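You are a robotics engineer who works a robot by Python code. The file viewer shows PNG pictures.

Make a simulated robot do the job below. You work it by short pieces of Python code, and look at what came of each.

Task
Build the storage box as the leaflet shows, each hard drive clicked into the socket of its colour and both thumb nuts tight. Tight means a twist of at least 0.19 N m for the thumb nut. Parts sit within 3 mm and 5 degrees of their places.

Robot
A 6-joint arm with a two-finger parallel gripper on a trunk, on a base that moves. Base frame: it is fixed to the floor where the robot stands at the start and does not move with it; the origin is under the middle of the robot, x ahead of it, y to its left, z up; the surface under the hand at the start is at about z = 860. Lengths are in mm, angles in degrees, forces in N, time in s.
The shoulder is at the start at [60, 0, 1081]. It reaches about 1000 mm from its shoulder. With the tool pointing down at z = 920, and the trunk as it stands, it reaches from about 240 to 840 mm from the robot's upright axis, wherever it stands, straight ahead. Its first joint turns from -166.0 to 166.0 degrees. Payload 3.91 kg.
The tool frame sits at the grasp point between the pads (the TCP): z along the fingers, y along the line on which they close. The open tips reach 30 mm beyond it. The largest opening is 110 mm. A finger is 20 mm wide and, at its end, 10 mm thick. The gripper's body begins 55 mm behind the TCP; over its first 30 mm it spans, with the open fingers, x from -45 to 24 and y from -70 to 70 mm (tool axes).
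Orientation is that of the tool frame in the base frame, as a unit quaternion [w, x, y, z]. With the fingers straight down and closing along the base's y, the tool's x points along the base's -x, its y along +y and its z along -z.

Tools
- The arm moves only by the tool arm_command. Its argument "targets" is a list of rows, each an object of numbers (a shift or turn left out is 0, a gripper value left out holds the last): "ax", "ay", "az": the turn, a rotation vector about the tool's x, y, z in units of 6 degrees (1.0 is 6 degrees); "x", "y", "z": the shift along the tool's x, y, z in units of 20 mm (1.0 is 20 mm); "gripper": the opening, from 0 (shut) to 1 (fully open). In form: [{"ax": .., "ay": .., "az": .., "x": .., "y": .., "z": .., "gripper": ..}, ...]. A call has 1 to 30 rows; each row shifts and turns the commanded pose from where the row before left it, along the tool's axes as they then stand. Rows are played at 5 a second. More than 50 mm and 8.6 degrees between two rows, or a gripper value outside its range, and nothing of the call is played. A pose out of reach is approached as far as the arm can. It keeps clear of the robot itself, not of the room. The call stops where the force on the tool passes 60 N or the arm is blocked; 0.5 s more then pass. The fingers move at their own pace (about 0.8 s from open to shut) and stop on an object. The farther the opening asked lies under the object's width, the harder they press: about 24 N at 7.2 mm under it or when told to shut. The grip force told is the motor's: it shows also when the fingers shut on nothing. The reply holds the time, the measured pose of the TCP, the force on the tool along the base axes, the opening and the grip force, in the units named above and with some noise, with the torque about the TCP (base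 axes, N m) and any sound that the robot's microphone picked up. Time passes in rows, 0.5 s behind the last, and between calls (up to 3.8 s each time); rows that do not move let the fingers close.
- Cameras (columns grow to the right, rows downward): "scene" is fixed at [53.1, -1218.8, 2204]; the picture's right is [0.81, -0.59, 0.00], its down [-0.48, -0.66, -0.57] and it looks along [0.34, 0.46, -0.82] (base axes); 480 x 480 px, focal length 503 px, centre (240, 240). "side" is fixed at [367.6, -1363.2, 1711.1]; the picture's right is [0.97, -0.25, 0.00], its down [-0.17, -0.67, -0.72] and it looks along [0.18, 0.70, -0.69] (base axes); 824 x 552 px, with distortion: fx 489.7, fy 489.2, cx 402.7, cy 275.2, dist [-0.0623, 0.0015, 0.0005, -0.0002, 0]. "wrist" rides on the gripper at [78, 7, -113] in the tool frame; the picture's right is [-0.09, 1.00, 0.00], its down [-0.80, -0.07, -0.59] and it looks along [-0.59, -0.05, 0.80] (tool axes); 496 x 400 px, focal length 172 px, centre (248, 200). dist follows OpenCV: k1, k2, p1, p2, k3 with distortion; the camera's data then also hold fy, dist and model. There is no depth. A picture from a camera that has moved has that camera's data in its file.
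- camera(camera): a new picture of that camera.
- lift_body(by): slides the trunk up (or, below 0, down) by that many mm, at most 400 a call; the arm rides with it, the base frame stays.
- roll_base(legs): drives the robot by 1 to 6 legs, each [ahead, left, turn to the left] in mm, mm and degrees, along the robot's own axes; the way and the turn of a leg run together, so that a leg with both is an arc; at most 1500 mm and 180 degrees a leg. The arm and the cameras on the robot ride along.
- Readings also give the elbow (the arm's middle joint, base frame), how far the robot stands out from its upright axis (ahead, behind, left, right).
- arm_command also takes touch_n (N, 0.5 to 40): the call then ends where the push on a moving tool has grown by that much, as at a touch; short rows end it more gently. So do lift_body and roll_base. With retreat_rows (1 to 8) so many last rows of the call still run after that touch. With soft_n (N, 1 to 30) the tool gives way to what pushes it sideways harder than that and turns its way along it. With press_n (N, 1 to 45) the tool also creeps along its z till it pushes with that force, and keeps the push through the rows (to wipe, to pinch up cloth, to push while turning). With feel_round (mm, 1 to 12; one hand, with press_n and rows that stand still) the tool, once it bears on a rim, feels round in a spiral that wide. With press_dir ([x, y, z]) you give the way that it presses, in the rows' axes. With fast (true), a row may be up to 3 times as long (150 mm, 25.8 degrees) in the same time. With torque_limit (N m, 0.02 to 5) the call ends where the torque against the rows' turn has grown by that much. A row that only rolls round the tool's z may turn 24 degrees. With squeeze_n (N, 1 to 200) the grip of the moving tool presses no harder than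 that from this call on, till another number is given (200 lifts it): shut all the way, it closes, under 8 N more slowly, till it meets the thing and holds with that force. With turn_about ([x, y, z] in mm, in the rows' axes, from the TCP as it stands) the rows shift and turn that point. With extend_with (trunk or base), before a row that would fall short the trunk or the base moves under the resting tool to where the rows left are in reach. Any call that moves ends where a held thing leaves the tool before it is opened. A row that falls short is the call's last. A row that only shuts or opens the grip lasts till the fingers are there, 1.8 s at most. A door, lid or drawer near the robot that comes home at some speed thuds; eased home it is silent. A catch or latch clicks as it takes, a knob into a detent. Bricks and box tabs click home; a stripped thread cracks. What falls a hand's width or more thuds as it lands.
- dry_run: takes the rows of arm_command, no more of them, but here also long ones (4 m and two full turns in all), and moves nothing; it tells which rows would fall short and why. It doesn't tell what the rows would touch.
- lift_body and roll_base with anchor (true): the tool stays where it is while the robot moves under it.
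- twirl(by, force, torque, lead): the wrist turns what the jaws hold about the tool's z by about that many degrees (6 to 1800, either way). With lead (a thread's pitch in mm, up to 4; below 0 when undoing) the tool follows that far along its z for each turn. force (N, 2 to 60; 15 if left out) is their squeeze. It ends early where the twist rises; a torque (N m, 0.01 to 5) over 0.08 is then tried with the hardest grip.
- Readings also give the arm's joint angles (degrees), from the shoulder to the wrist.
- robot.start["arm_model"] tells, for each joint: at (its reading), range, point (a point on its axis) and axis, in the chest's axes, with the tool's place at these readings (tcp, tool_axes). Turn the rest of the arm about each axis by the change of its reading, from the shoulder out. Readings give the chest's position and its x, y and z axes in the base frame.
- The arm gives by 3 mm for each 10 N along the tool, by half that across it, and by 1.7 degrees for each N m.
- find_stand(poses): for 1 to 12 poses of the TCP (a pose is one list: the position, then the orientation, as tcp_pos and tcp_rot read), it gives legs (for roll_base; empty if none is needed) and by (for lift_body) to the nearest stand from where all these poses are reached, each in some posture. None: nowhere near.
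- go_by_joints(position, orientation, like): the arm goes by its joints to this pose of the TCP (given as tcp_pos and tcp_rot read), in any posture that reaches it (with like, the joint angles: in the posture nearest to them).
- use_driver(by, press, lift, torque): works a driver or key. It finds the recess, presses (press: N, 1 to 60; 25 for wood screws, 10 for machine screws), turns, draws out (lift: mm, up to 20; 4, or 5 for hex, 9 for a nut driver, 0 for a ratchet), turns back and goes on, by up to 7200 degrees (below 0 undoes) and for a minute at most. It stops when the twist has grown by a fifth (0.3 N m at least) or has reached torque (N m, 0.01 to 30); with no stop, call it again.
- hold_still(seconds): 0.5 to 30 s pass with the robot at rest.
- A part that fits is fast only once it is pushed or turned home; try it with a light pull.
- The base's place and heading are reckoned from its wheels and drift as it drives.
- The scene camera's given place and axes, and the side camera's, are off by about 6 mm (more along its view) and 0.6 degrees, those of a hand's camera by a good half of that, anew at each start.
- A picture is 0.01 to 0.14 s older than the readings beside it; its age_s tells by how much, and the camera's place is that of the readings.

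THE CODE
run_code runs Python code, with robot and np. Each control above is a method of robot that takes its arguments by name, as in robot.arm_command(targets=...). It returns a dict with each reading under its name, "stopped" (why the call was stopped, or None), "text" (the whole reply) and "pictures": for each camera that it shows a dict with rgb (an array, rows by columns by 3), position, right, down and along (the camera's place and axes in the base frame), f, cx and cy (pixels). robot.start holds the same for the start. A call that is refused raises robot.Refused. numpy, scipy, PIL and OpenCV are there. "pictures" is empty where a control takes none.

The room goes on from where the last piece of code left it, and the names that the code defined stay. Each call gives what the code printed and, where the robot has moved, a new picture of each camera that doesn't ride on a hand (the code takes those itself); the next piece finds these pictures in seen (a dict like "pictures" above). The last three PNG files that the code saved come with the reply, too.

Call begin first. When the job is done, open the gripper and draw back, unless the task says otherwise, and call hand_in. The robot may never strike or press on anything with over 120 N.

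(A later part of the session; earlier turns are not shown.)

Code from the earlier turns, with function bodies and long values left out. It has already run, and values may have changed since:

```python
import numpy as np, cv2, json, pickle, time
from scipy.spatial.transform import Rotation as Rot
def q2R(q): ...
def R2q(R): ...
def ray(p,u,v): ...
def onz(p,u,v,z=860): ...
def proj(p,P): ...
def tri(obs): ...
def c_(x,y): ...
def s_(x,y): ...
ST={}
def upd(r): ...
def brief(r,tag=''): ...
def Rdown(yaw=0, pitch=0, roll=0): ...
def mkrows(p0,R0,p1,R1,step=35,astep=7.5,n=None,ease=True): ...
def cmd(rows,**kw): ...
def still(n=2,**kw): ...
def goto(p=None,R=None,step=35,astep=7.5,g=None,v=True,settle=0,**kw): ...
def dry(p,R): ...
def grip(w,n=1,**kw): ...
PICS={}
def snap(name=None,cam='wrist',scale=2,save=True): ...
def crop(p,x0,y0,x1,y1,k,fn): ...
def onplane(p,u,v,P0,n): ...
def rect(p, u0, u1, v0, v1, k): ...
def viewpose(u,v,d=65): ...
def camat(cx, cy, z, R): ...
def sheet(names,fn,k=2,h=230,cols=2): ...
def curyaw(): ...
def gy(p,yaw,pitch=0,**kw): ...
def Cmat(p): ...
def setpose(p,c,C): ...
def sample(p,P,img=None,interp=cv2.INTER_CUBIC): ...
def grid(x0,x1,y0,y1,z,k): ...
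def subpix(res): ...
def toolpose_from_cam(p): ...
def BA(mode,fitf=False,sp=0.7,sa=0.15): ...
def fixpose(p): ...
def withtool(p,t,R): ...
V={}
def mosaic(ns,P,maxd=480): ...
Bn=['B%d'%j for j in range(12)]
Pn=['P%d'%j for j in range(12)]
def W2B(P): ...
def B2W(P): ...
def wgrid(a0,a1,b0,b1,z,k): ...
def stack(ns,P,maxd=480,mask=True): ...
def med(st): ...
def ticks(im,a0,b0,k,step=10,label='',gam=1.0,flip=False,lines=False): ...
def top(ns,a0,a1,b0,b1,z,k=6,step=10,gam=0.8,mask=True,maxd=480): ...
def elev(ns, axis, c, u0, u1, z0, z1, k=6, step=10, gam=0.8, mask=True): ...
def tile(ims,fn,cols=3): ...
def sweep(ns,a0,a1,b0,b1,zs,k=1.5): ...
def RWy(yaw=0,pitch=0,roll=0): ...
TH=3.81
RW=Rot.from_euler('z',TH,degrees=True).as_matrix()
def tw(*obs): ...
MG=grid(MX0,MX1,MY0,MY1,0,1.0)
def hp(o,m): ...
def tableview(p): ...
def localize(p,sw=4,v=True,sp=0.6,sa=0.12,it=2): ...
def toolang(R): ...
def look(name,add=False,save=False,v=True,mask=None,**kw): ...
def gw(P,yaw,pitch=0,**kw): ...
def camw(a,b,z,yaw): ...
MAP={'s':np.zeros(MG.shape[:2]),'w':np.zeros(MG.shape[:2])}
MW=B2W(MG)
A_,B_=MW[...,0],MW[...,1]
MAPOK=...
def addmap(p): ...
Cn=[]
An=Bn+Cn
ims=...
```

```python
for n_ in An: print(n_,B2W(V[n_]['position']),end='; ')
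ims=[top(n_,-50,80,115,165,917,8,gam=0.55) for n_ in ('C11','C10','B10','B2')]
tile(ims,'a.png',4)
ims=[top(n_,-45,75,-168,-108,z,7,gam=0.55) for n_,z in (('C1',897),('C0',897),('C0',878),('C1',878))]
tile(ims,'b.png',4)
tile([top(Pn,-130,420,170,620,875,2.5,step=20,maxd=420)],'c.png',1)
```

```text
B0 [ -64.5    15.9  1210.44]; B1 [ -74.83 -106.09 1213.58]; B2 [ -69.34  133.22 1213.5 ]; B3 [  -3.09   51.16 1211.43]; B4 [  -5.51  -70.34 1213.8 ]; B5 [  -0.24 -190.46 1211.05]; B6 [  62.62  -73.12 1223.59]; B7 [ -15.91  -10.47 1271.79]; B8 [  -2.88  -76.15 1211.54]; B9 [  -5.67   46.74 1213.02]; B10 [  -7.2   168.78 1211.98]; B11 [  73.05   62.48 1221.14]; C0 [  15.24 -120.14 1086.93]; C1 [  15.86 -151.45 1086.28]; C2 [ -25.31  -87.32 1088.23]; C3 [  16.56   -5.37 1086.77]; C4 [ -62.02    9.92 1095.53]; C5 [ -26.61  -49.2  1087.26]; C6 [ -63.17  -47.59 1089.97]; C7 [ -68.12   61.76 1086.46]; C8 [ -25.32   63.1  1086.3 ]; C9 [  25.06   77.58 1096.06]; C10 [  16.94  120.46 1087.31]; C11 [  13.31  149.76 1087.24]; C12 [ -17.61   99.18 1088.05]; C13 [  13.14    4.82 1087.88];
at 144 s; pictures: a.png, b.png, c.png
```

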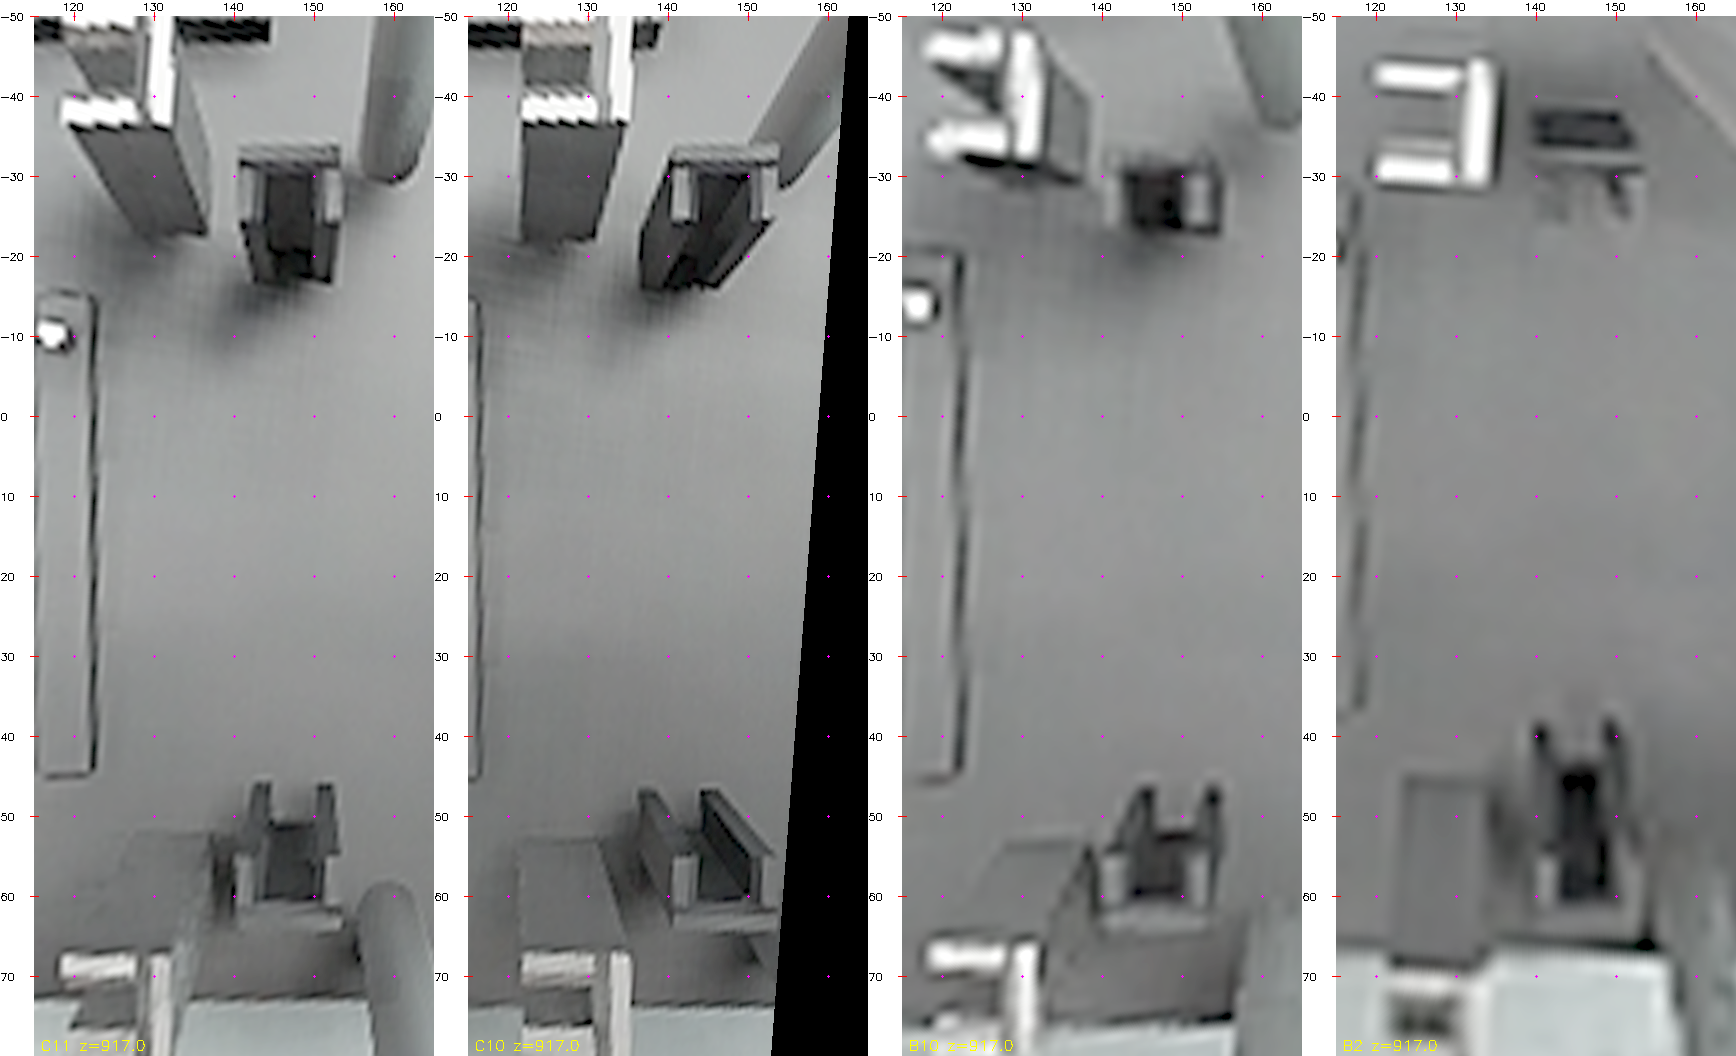

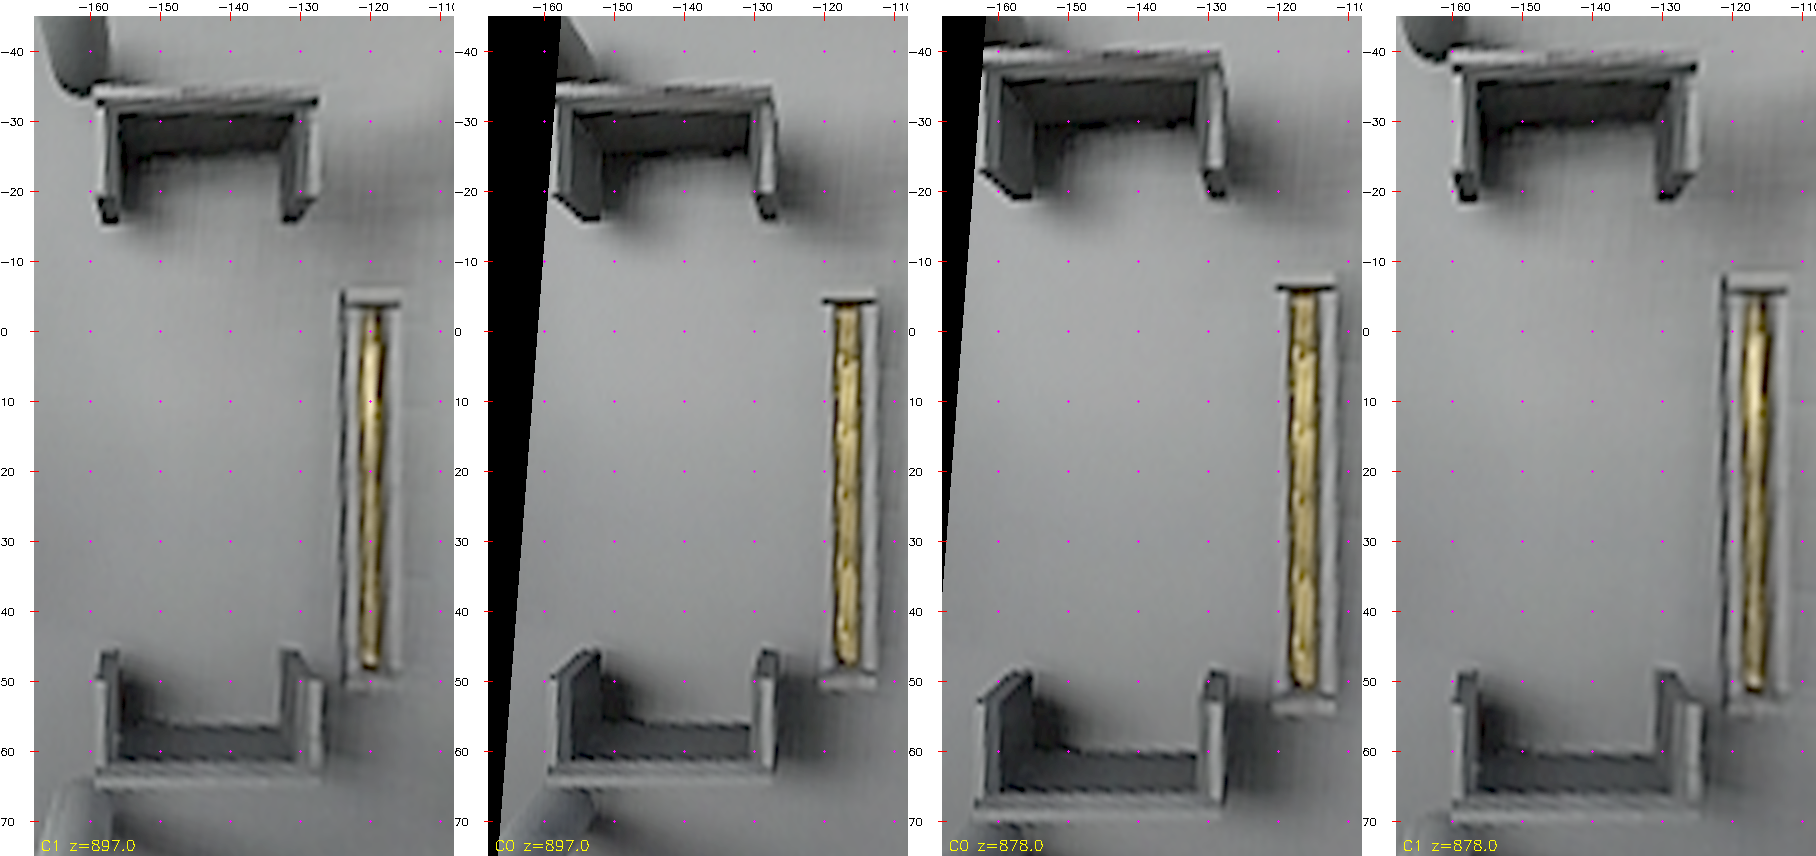

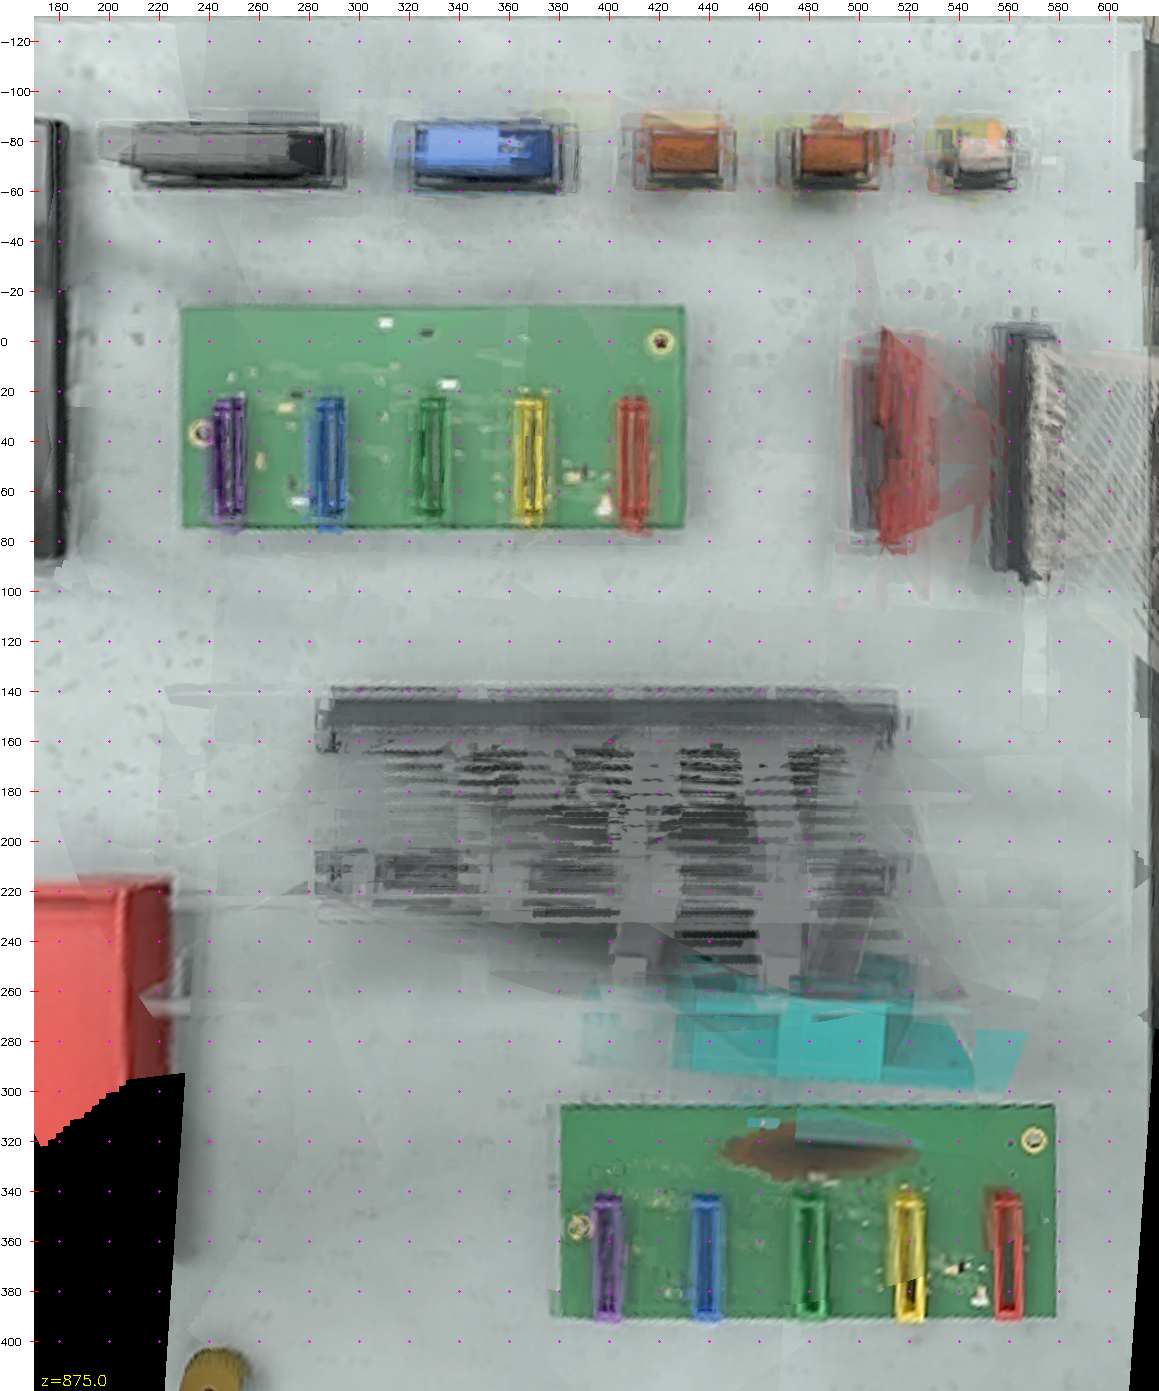

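```python
gw([200,350,1100],-90)
Fn=[]
for i,(P,yaw) in enumerate([([260,400,1040],-90),([335,380,1030],-90),([270,440,1040],-170),([260,440,1040],-90),([240,470,1040],0)]):
    t=dry(W2B(P),RWy(yaw)); print(t)
    if 'every row' not in t: continue
    r=gw(P,yaw,settle=2,v=False)
    look('F%d'%i,add=True); Fn.append('F%d'%i)
sheet(Fn,'a.png')
```

```text
t 147.5 p [697.6, -187.2, 1100.7] yaw -86.1 z [0.004, 0.002, -1.0] F [-0.2, 0.0, 0.3] T [0.04, 0.03, 0.01] w 109.9 gf 0.1 | joints allow a turn about the tool's z of: [50.0, -290.0]
every row is in reach
loc n=35 med=0.12 d= [-0.43 -0.22 -0.58  0.02 -0.   -0.  ] tool W [ 258.38  400.71 1041.61] ang [-89.9   -0.33   0.22]
every row is in reach
loc n=35 med=0.10 d= [-0.07 -0.3  -0.13 -0.01  0.01 -0.04] tool W [ 334.69  378.47 1030.34] ang [-90.     0.19   0.16]
would fall short: row 5, 6 (row 5: joint 6 at its end (1 is at the shoulder); short by 17.0 mm and 15.0 degrees; another posture of the arm reaches the last pose; with extend_with the robot looks for a place from which the rows are in reach)
every row is in reach
loc n=41 med=0.10 d= [ 0.14  0.03  0.7   0.02 -0.06  0.01] tool W [ 260.48  440.8  1038.69] ang [-90.42   0.27   0.1 ]
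every row is in reach
loc n=28 med=0.17 d= [ 0.44  0.91  0.46  0.07 -0.07  0.05] tool W [ 241.79  469.92 1039.77] ang [ 0.09 -0.04 -0.26]
at 156 s; pictures: scene, side, a.png
```

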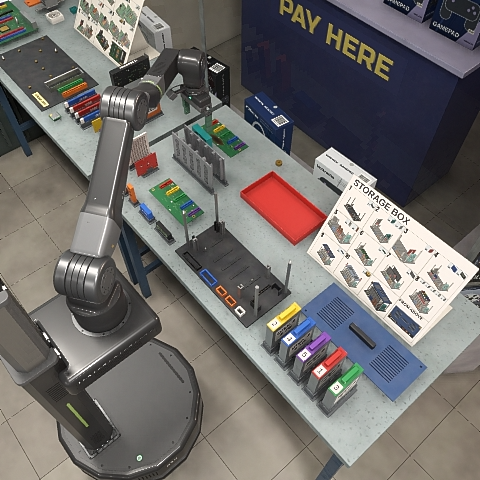

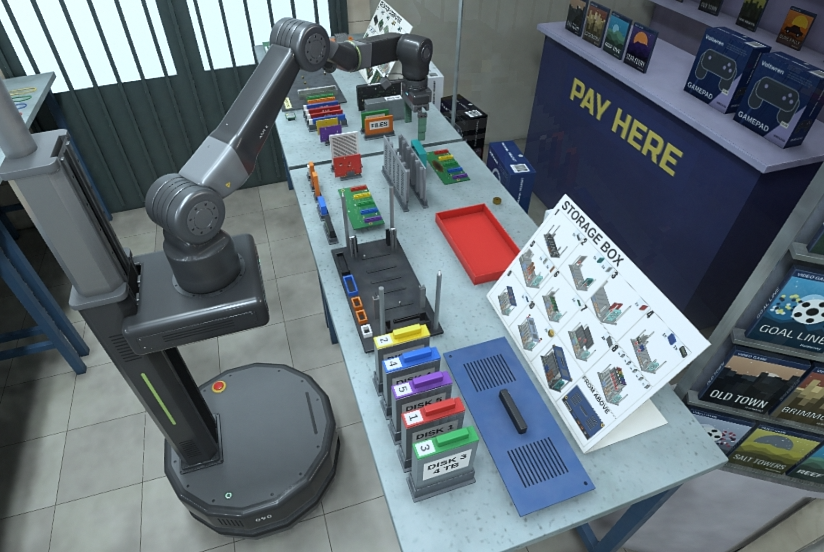

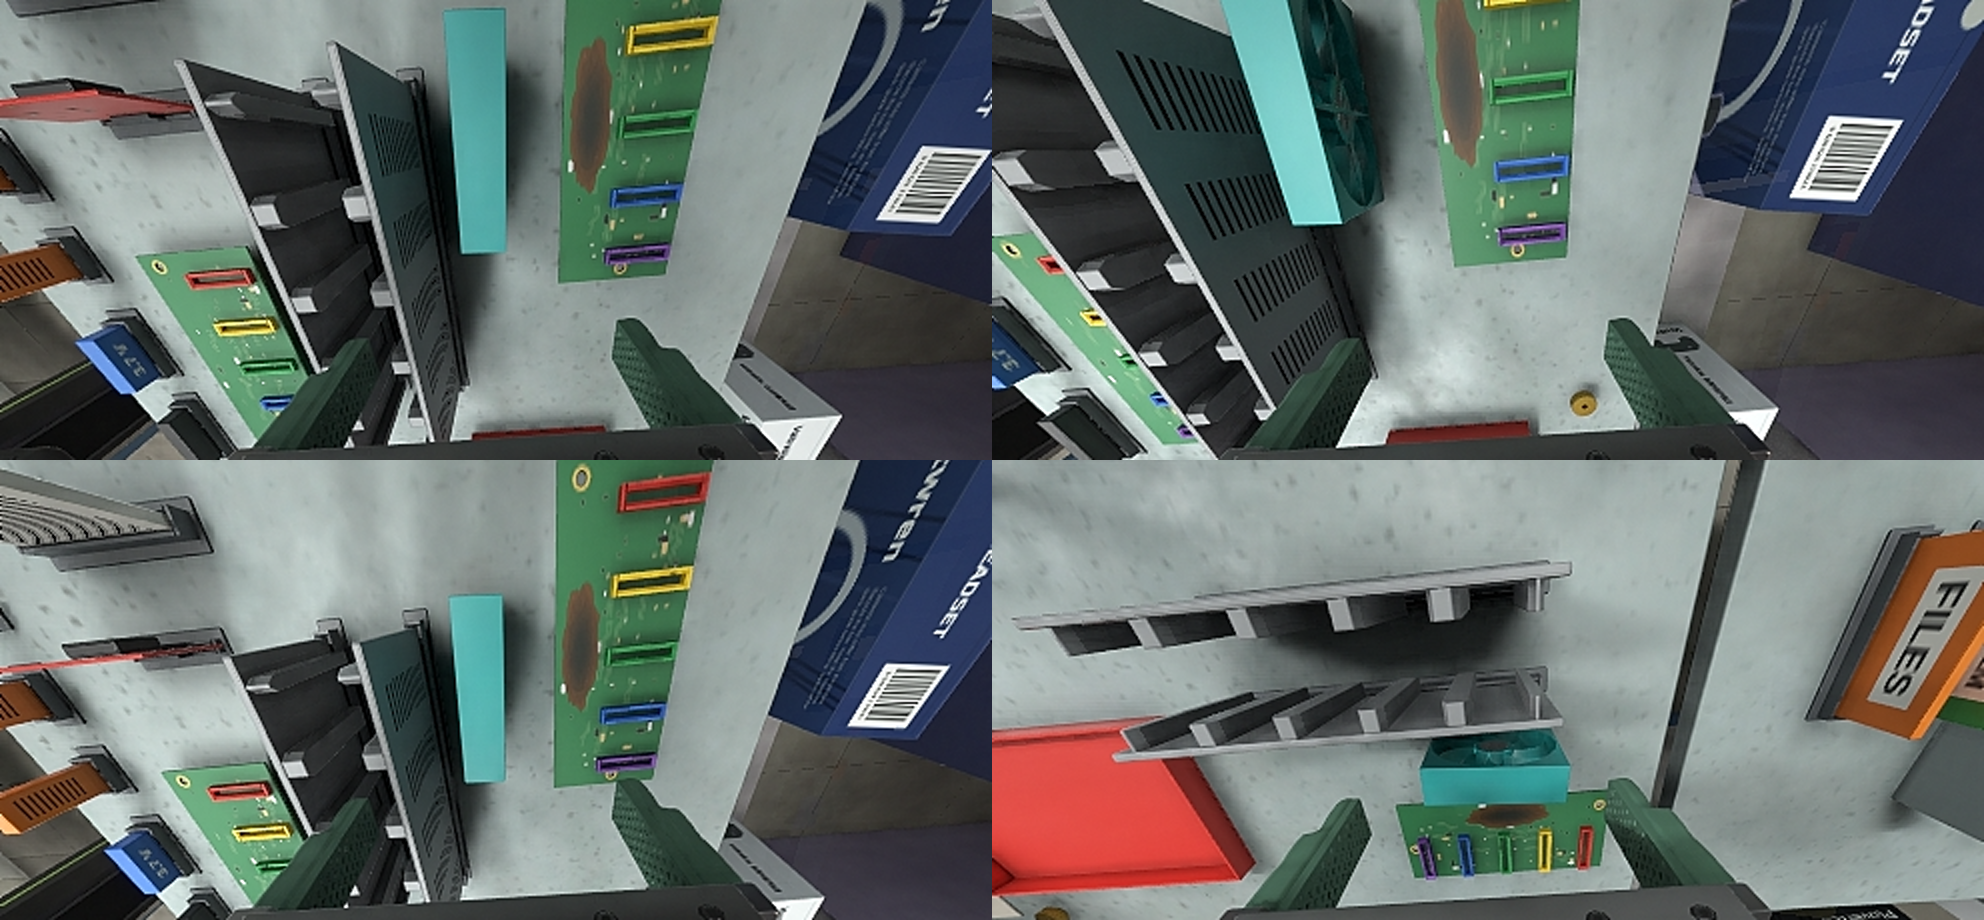

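```python
print(tw(('F0',444,10),('F3',450,596-460),('F4',1569-992,767-460)))
print(tw(('F0',505,8),('F3',502,594-460),('F4',1567-992,801-460)))
print(tw(('F0',460,254),('F3',461,781-460),('F4',1421-992,769-460),('F1',1291-992,225)))
print(tw(('F0',505,252),('F3',504,781-460),('F4',1424-992,805-460),('F1',1341-992,224)))
ims=[elev('F1','a',278,410,530,850,965,5,gam=.6),elev('P2','a',253,410,530,850,965,5,gam=.6),elev('F4','a',253,410,530,850,965,5,gam=.6)]
tile(ims,'a.png',3)
a=rect(PICS['La2'],235,285,65,115,14); b=rect(PICS['La1'],155,205,50,100,14); c=rect(PICS['Lb0'],55,105,130,180,14); d=rect(PICS['La3'],350,400,55,105,14)
tile([a,b,c,d],'b.png',2)
```

```text
(array([248.7 , 521.08, 950.76]), [0.59, 0.58, 0.62])
(array([272.77, 520.49, 948.9 ]), [0.23, 0.42, 0.32])
(array([241.91, 430.42, 951.64]), [0.97, 1.4, 0.79, 0.83])
(array([267.07, 428.3 , 950.84]), [0.08, 0.35, 0.31, 0.07])
at 156 s; pictures: a.png, b.png
```

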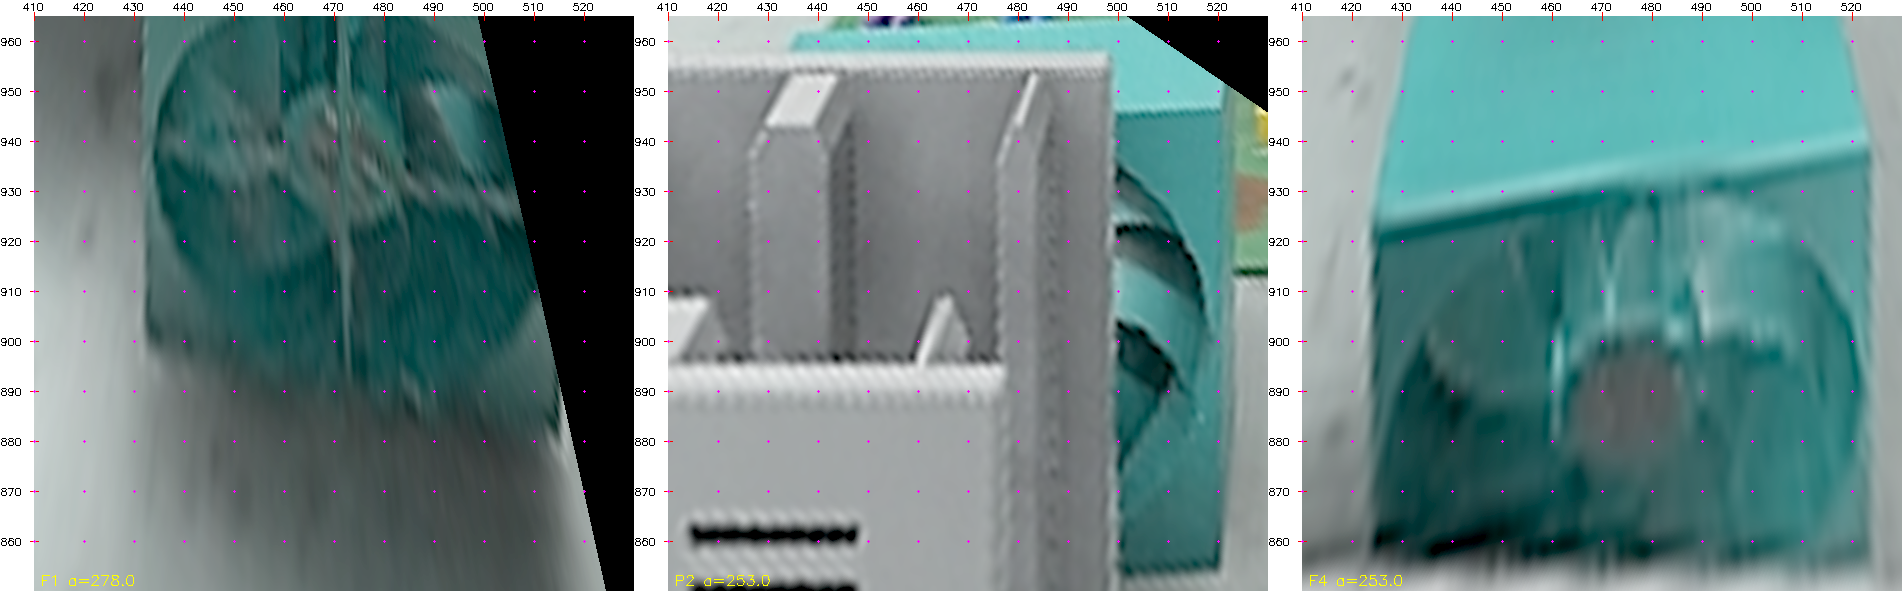

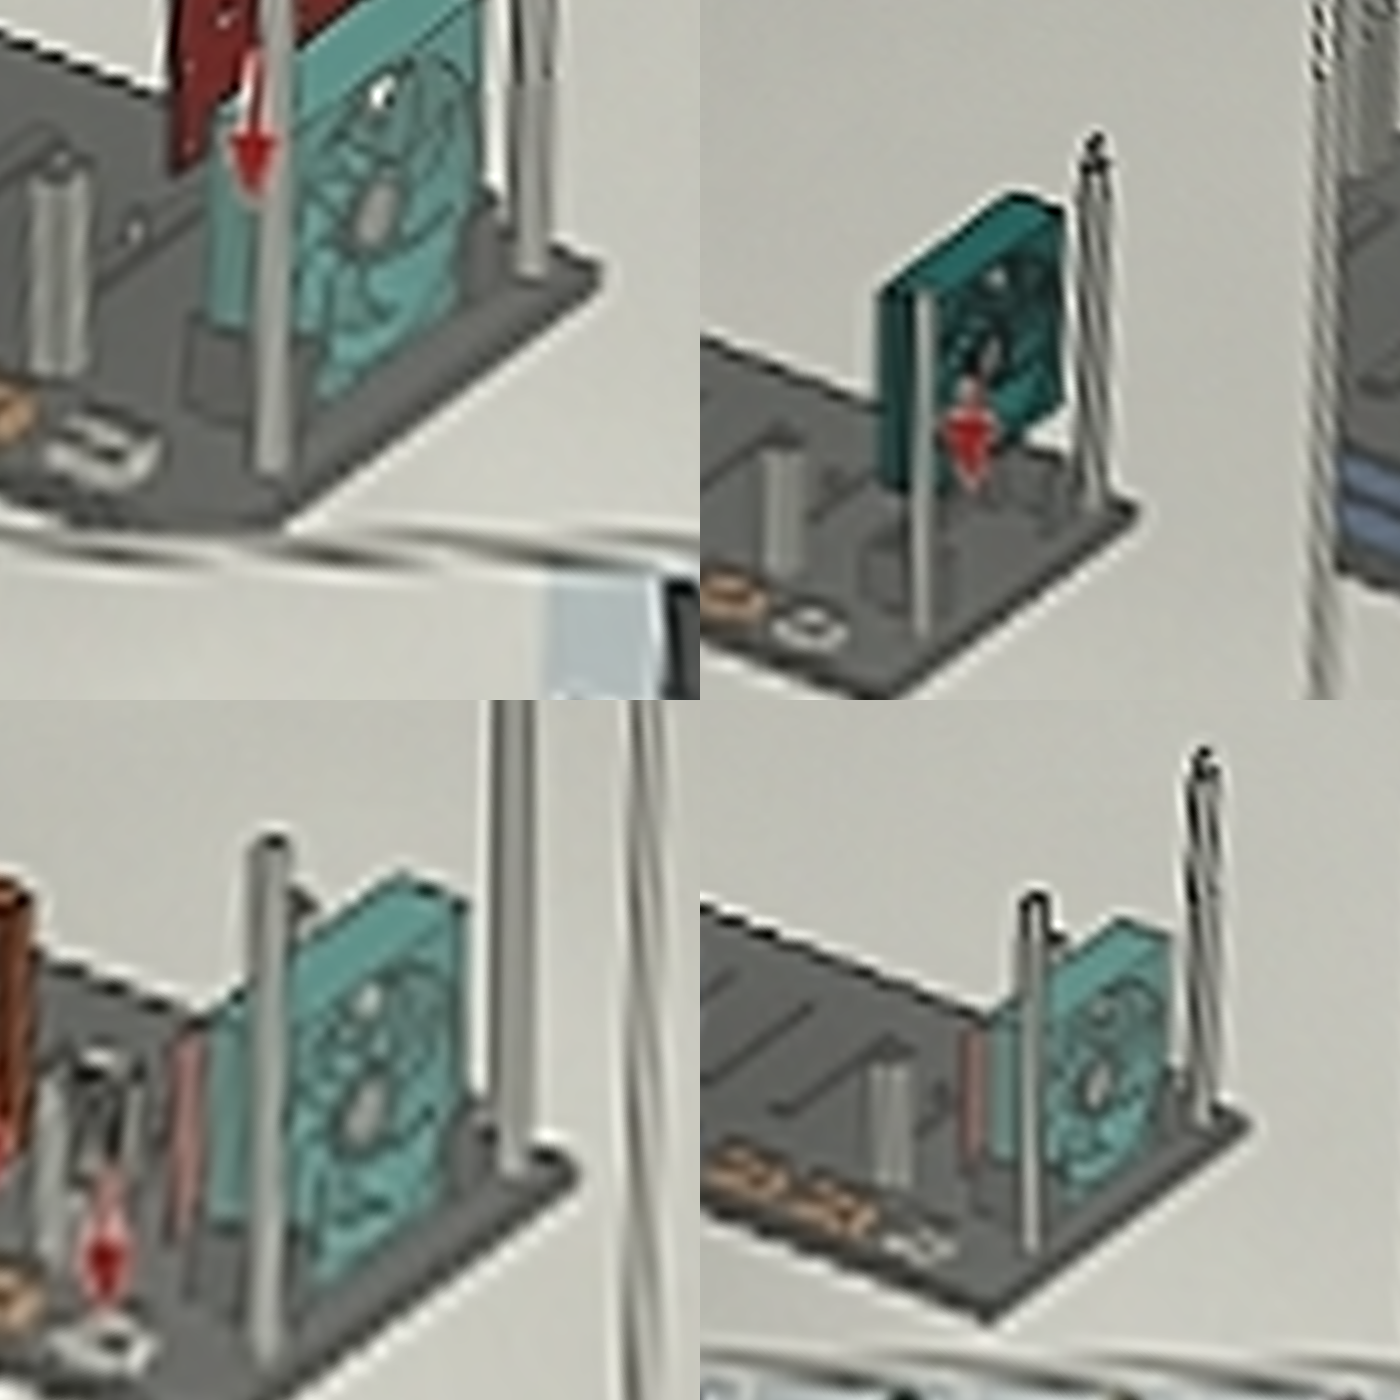

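```python
def toolcam(p):
    return withtool(p,np.zeros(3),np.eye(3))
tc=toolcam(V['F3'])
crop(V['F3'],90,150,420,260,5,'a.png')
for u,v in [(368,338),(349,340),(332,368),(308,378),(262,443),(617,321),(636,319),(660,346),(683,351),(737,425)]:
    print((u,v),onplane(tc,u/2,v/2,np.array([10,0,0.]),np.array([1,0,0.])))
print('wall2 top L',tw(('F0',333,42),('F3',357,644-460),('F4',1562-992,722-460)))
print('wall1 top L',tw(('F0',178,61),('F3',226,658-460),('F4',1571-992,566-460)))
ims=[top(n_,190,290,410,540,z,6) for n_,z in (('F0',951),('F3',951),('F4',951),('F0',985),('F3',985),('F4',985))]
tile(ims,'b.png',2)
```

```text
(368, 338) [ 10.   -55.65  30.26]
(349, 340) [ 10.   -64.26  29.68]
(332, 368) [ 10.   -62.68   5.12]
(308, 378) [ 10.   -69.61  -1.26]
(262, 443) [ 10.   -67.79 -37.08]
(617, 321) [10.   55.43 28.29]
(636, 319) [10.   63.77 28.85]
(660, 346) [10.   64.48  3.74]
(683, 351) [10.   70.87 -1.14]
(737, 425) [ 10.    67.47 -42.05]
wall2 top L (array([212.23, 508.61, 986.4 ]), [0.94, 0.23, 0.46])
wall1 top L (array([157.17, 508.56, 987.16]), [0.23, 0.22, 0.06])
at 156 s; pictures: a.png, b.png
```

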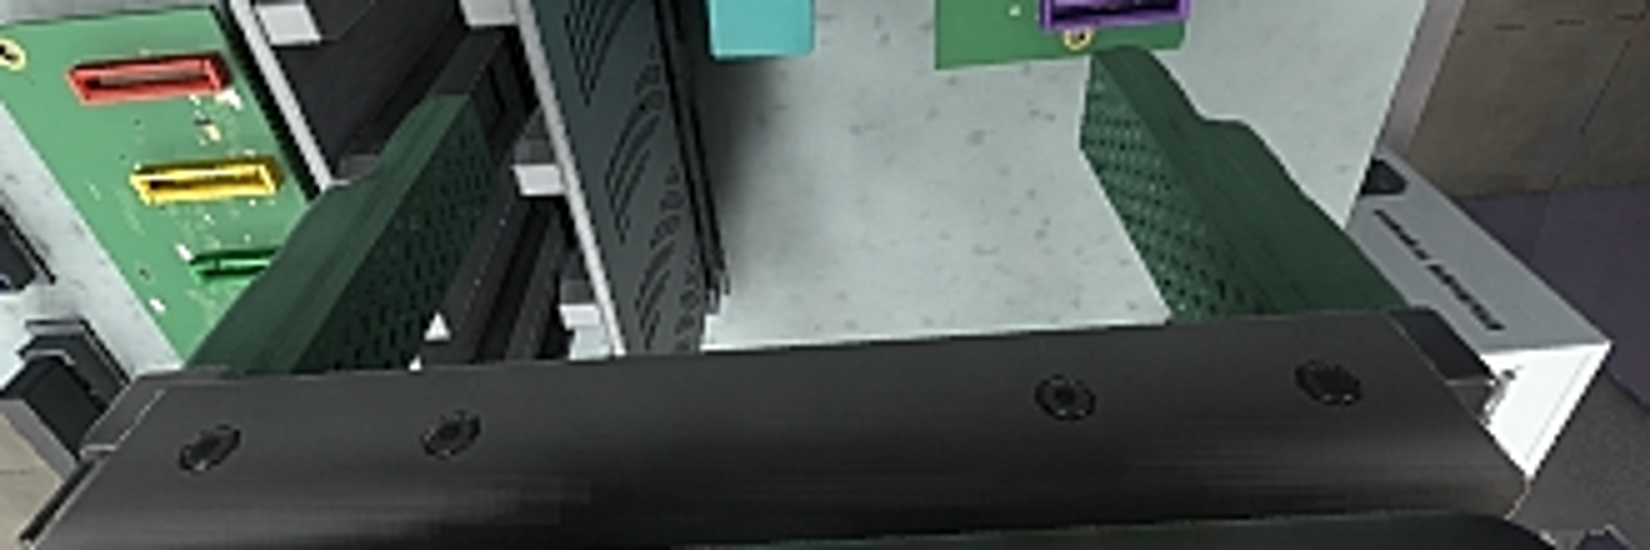

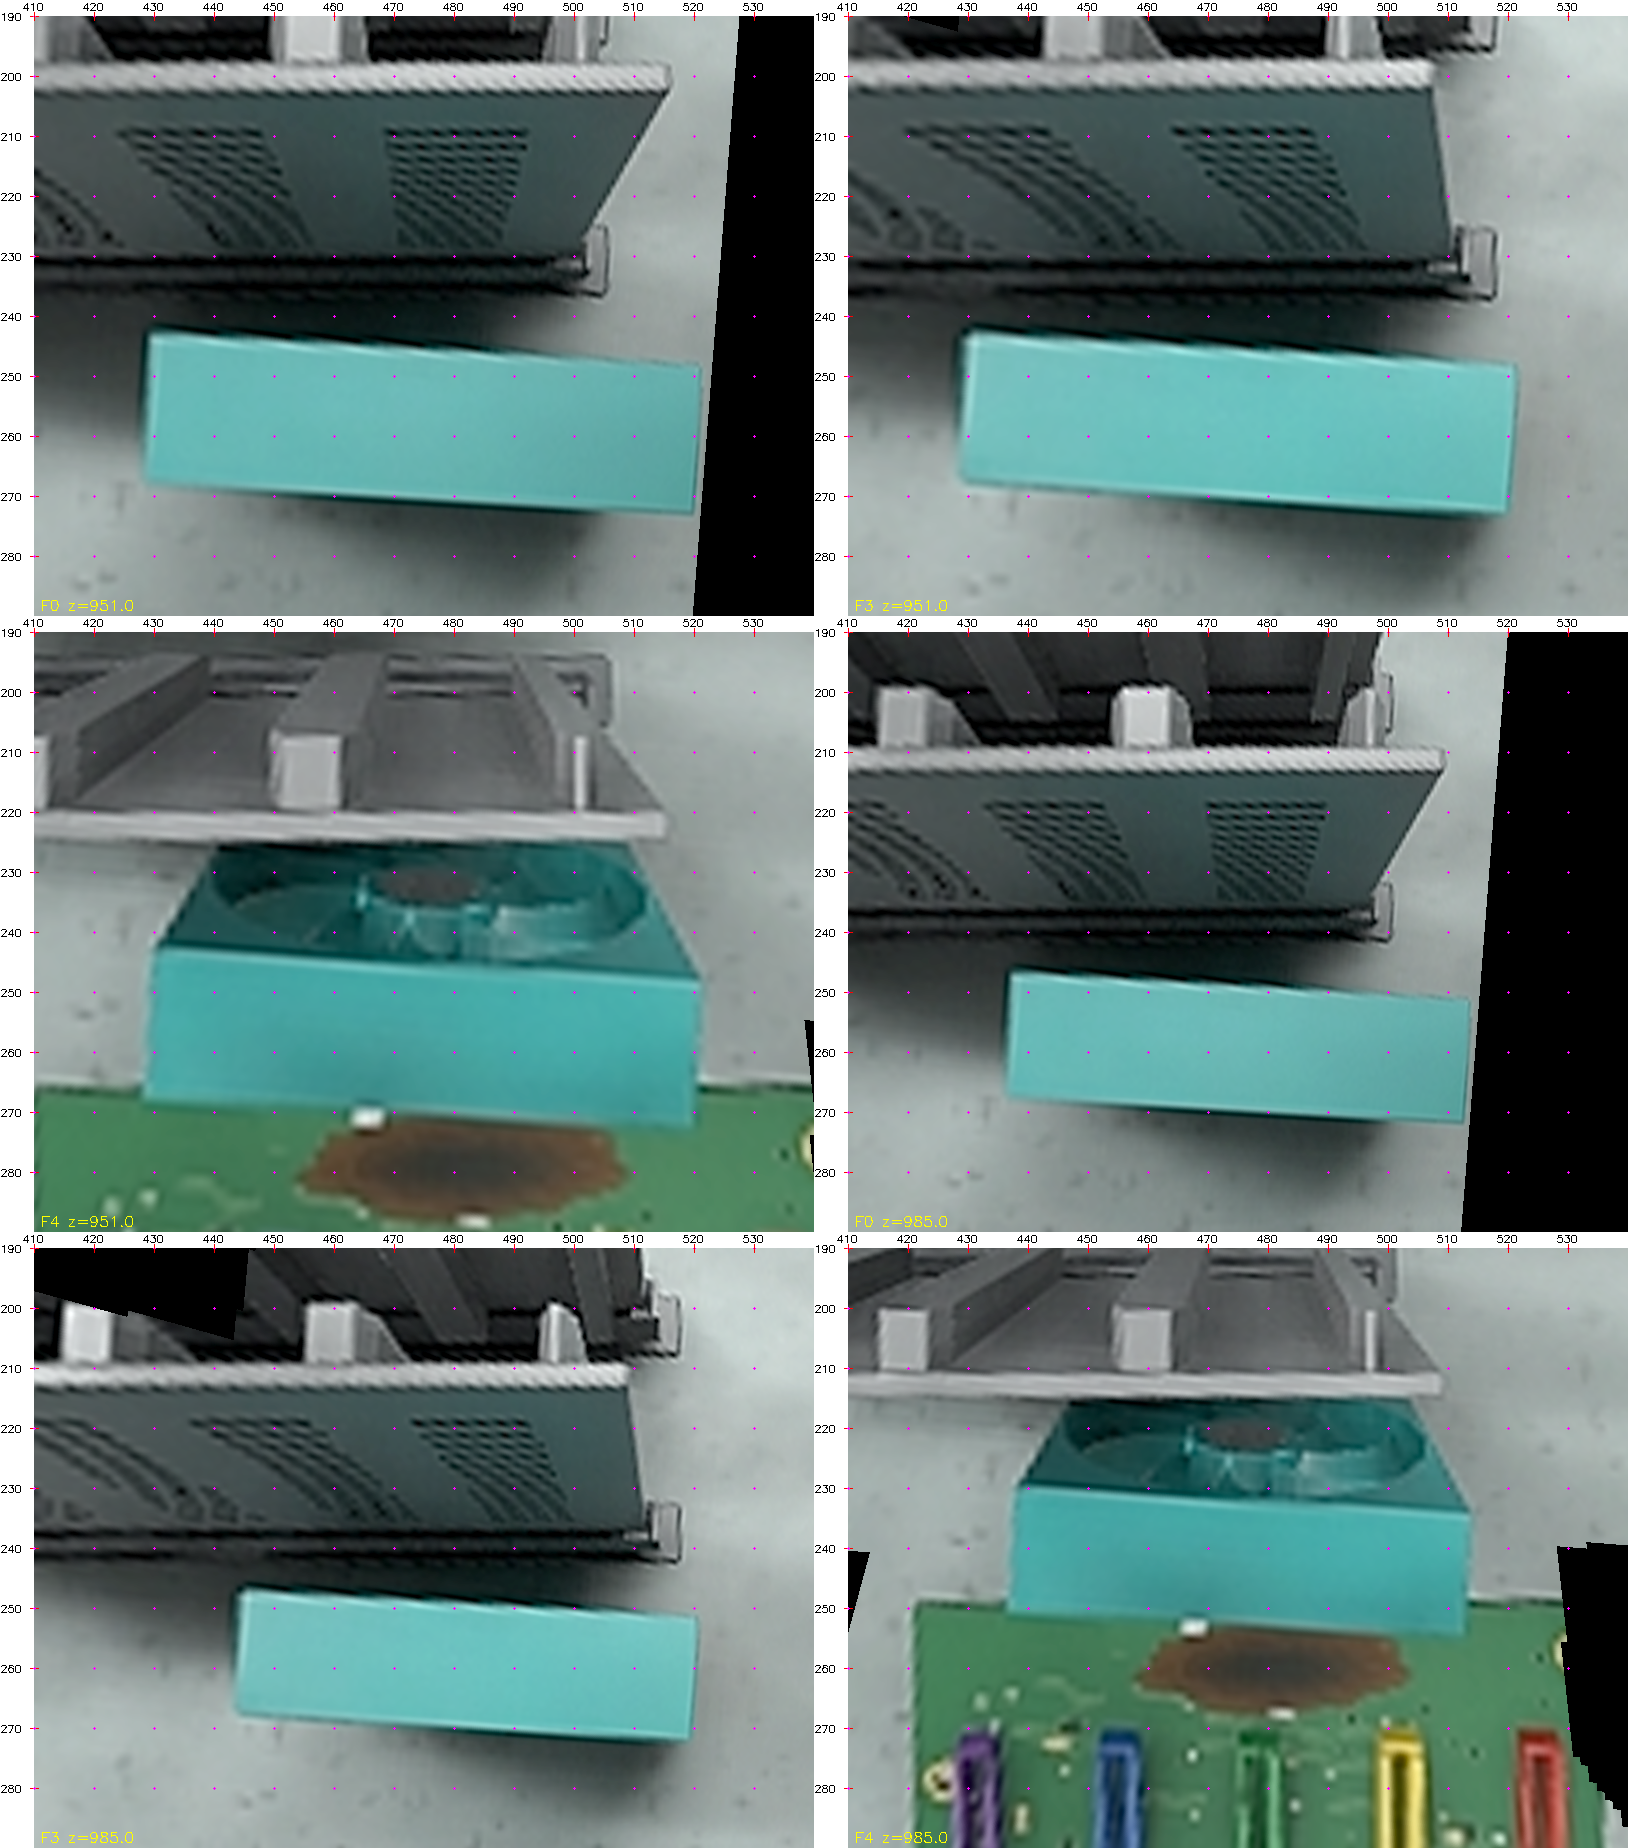

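```python
h6 = r'''
def rel(dW=(0,0,0),dR=None,step=20,n=None,settle=2,v=False,g=None,**kw):
    R=ST['R']; d=RW@np.array(dW,float)
    rows=mkrows(np.zeros(3),R,d,R if dR is None else dR@R,step,n=n,ease=(n is None))
    if g is not None: rows[0]['gripper']=g/110
    r=cmd(rows+[dict(x=0) for _ in range(settle)],**kw)
    if v or r['stopped']: brief(r); 
    return r
def now(tag=''):
    r=ST['r']; print(tag,'W',B2W(ST['p']),'ang',toolang(ST['R']),'F',np.array(r['wrist_force'])@RW,'T',np.array(r['torque'])@RW,'w',r['grip_width'],'gf',r['gripper_force'])
def servo(P,yaw=None,R=None,tol=0.3,atol=0.15,it=4,name='cur',v=True,ztol=0.8):
    P=np.array(P,float); Rt=RWy(yaw) if R is None else R
    for k in range(it+1):
        q=look(name,v=False)
        e=P-B2W(q['t']); dR=Rt@q['Rt'].T; ea=np.degrees(Rot.from_matrix(dR).as_rotvec())@RW
        if v: print(' servo n=%d e'%q['nloc'],e,'ea',ea)
        if (np.abs(e[:2]).max()<tol and abs(e[2])<ztol and np.abs(ea).max()<atol) or k==it: break
        r=rel(e,dR,n=2 if np.linalg.norm(e)<20 else None)
        if r['stopped']: break
    return q
'''
open('h6.py','w').write(h6); exec(h6)
FAN=np.array([257.8,474.7]); 
gw([*FAN,1030],-93.33,g=44,settle=2)
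q=servo([*FAN,1030],-93.33)
rel([0,0,-35]); q=servo([*FAN,995],-93.33)
sheet(['cur'],'a.png',3,cols=1)
```

```text
t 159.1 p [744.7, -56.2, 1031.0] yaw -89.7 z [0.004, 0.001, -1.0] F [0.2, 0.0, -0.2] T [0.0, 0.0, -0.01] w 43.8 gf 0.0 | mean force: [0.03, 0.19, 0.29] ; joints allow a turn about the tool's z of: [40.0, -300.0]
 servo n=29 e [-0.12 -2.13 -1.71] ea [-0.13  0.31 -0.  ]
 servo n=29 e [-0.24 -0.32  0.07] ea [ 0.32 -0.11 -0.01]
 servo n=28 e [-0.14  1.46  0.74] ea [-0.32 -0.27 -0.02]
 servo n=29 e [ 0.3   0.2  -0.59] ea [-0.01  0.07 -0.02]
 servo n=27 e [-0.34 -0.39  0.65] ea [ 0.02  0.1  -0.04]
 servo n=25 e [ 0.53 -1.    1.04] ea [ 0.08  0.08 -0.02]
 servo n=26 e [ 0.44 -0.74 -0.52] ea [ 0.03  0.11 -0.04]
 servo n=26 e [-0.12  0.24  0.44] ea [ 0.09  0.12 -0.03]
at 165 s; pictures: scene, side, a.png
```

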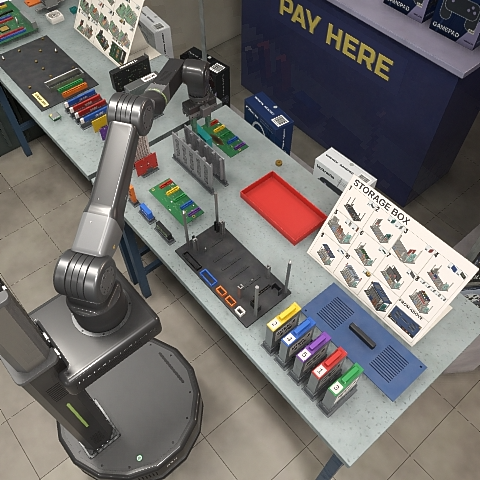

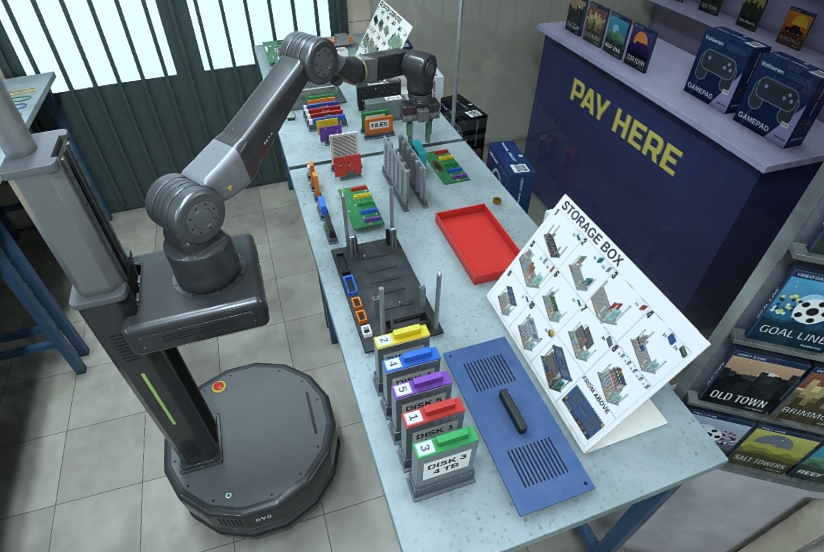

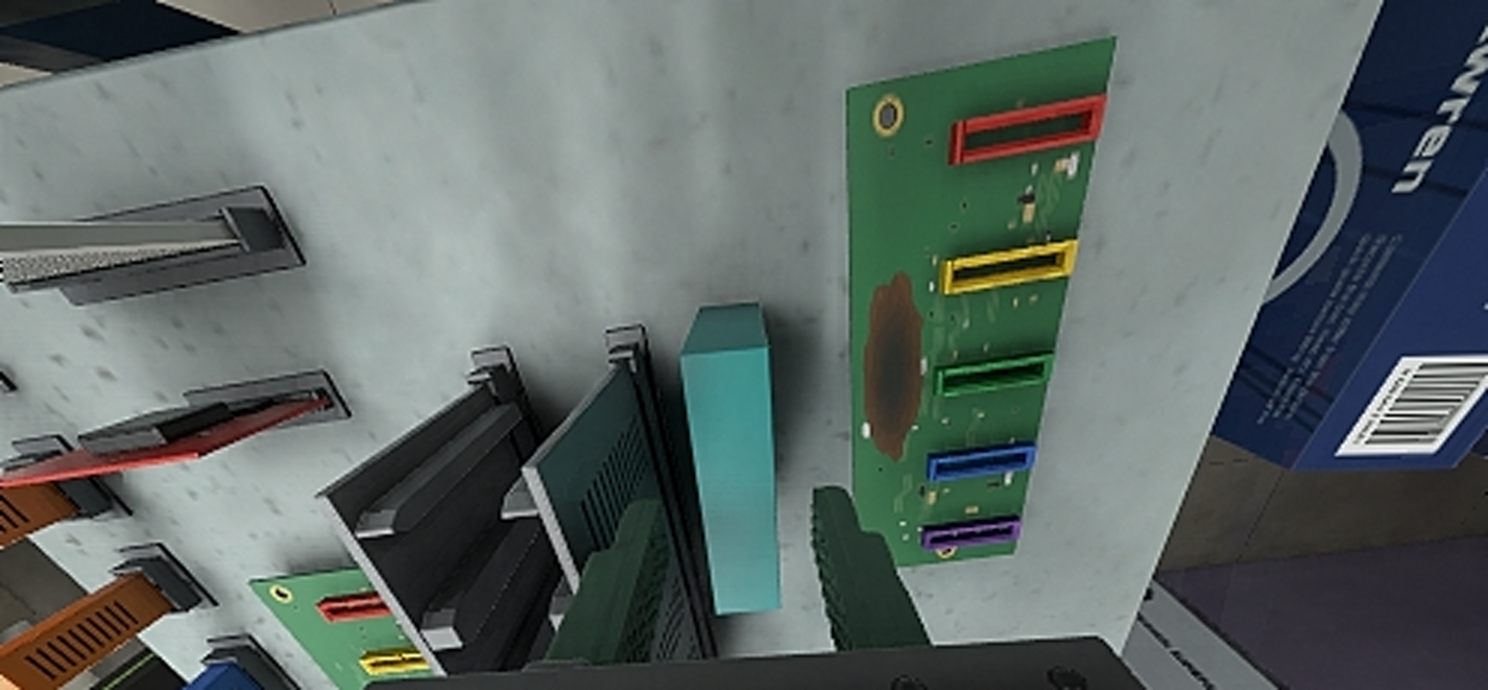

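```python
rel([0,0,-36],step=12,touch_n=6,v=True)
q=servo([*FAN,959],-93.33,it=2,tol=0.4,atol=0.25)
grip(0,2); q=look('g'); now()
def inhand(q,Pw,yaw):
    # object's pose (point Pw, yaw in W) in tool frame
    Ro=RW@Rot.from_euler('z',yaw,degrees=True).as_matrix()
    return q['Rt'].T@(W2B(Pw)-q['t']), q['Rt'].T@Ro
print(inhand(q,[*FAN,951],-3.33)[0])
rel([0,0,25],step=10,v=True); look('g2')
rel([0,0,165],v=True); look('g3')
sheet(['g','g2','g3'],'a.png')
```

```text
t 167.5 p [745.5, -59.3, 960.7] yaw -89.5 z [0.001, -0.001, -1.0] F [0.0, 0.1, 0.1] T [-0.01, -0.02, 0.0] w 43.8 gf 0.0 | mean force: [-0.22, -0.04, 0.06] ; joints allow a turn about the tool's z of: [40.0, -300.0]
 servo n=28 e [-0.25  1.4  -1.29] ea [ 0.06  0.11 -0.04]
 servo n=31 e [-0.12 -0.89  1.21] ea [-0.21 -0.34 -0.03]
 servo n=32 e [ 0.09 -0.62  0.31] ea [ 0.17 -0.03  0.47]
grip t 170.7 p [744.1, -58.2, 958.7] yaw -90.1 z [0.001, 0.001, -1.0] F [0.3, -0.7, 0.1] T [-0.02, 0.03, -0.01] w 24.5 gf 24.0 | mean force: [0.0, 0.24, 0.04] ; joints allow a turn about the tool's z of: [40.0, -300.0]
loc n=31 med=0.21 d= [ 0.49  0.58  0.43  0.03 -0.06  0.03] tool W [257.55 474.44 958.47] ang [-93.78   0.13   0.04]
 W [256.87 474.03 958.7 ] ang [-93.89   0.09   0.08] F [ 0.25 -0.72  0.1 ] T [-0.02  0.03 -0.01] w 24.5 gf 24.0
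[0.27 0.21 7.47]
 t 172.2 p [744.8, -57.8, 983.0] yaw -90.1 z [0.001, 0.001, -1.0] F [0.2, -0.1, -0.4] T [-0.02, -0.02, 0.04] w 24.5 gf 23.7 | mean force: [0.22, 0.04, -1.27] ; joints allow a turn about the tool's z of: [40.0, -300.0]
loc n=27 med=0.18 d= [ 0.4  -0.01 -0.01 -0.05 -0.03  0.1 ] tool W [258.69 474.75 982.82] ang [-93.78   0.14   0.  ]
 t 174.9 p [745.8, -58.1, 1147.6] yaw -90.1 z [0.001, 0.001, -1.0] F [-1.0, -0.3, -0.7] T [-0.02, 0.0, -0.02] w 24.5 gf 24.2 | mean force: [-0.11, -0.18, -0.69] ; joints allow a turn about the tool's z of: [40.0, -300.0]
loc n=39 med=0.09 d= [-0.12 -0.27  0.56 -0.06 -0.04  0.09] tool W [ 258.58  474.07 1148.18] ang [-93.8    0.11   0.  ]
at 175 s; pictures: scene, side, a.png
```

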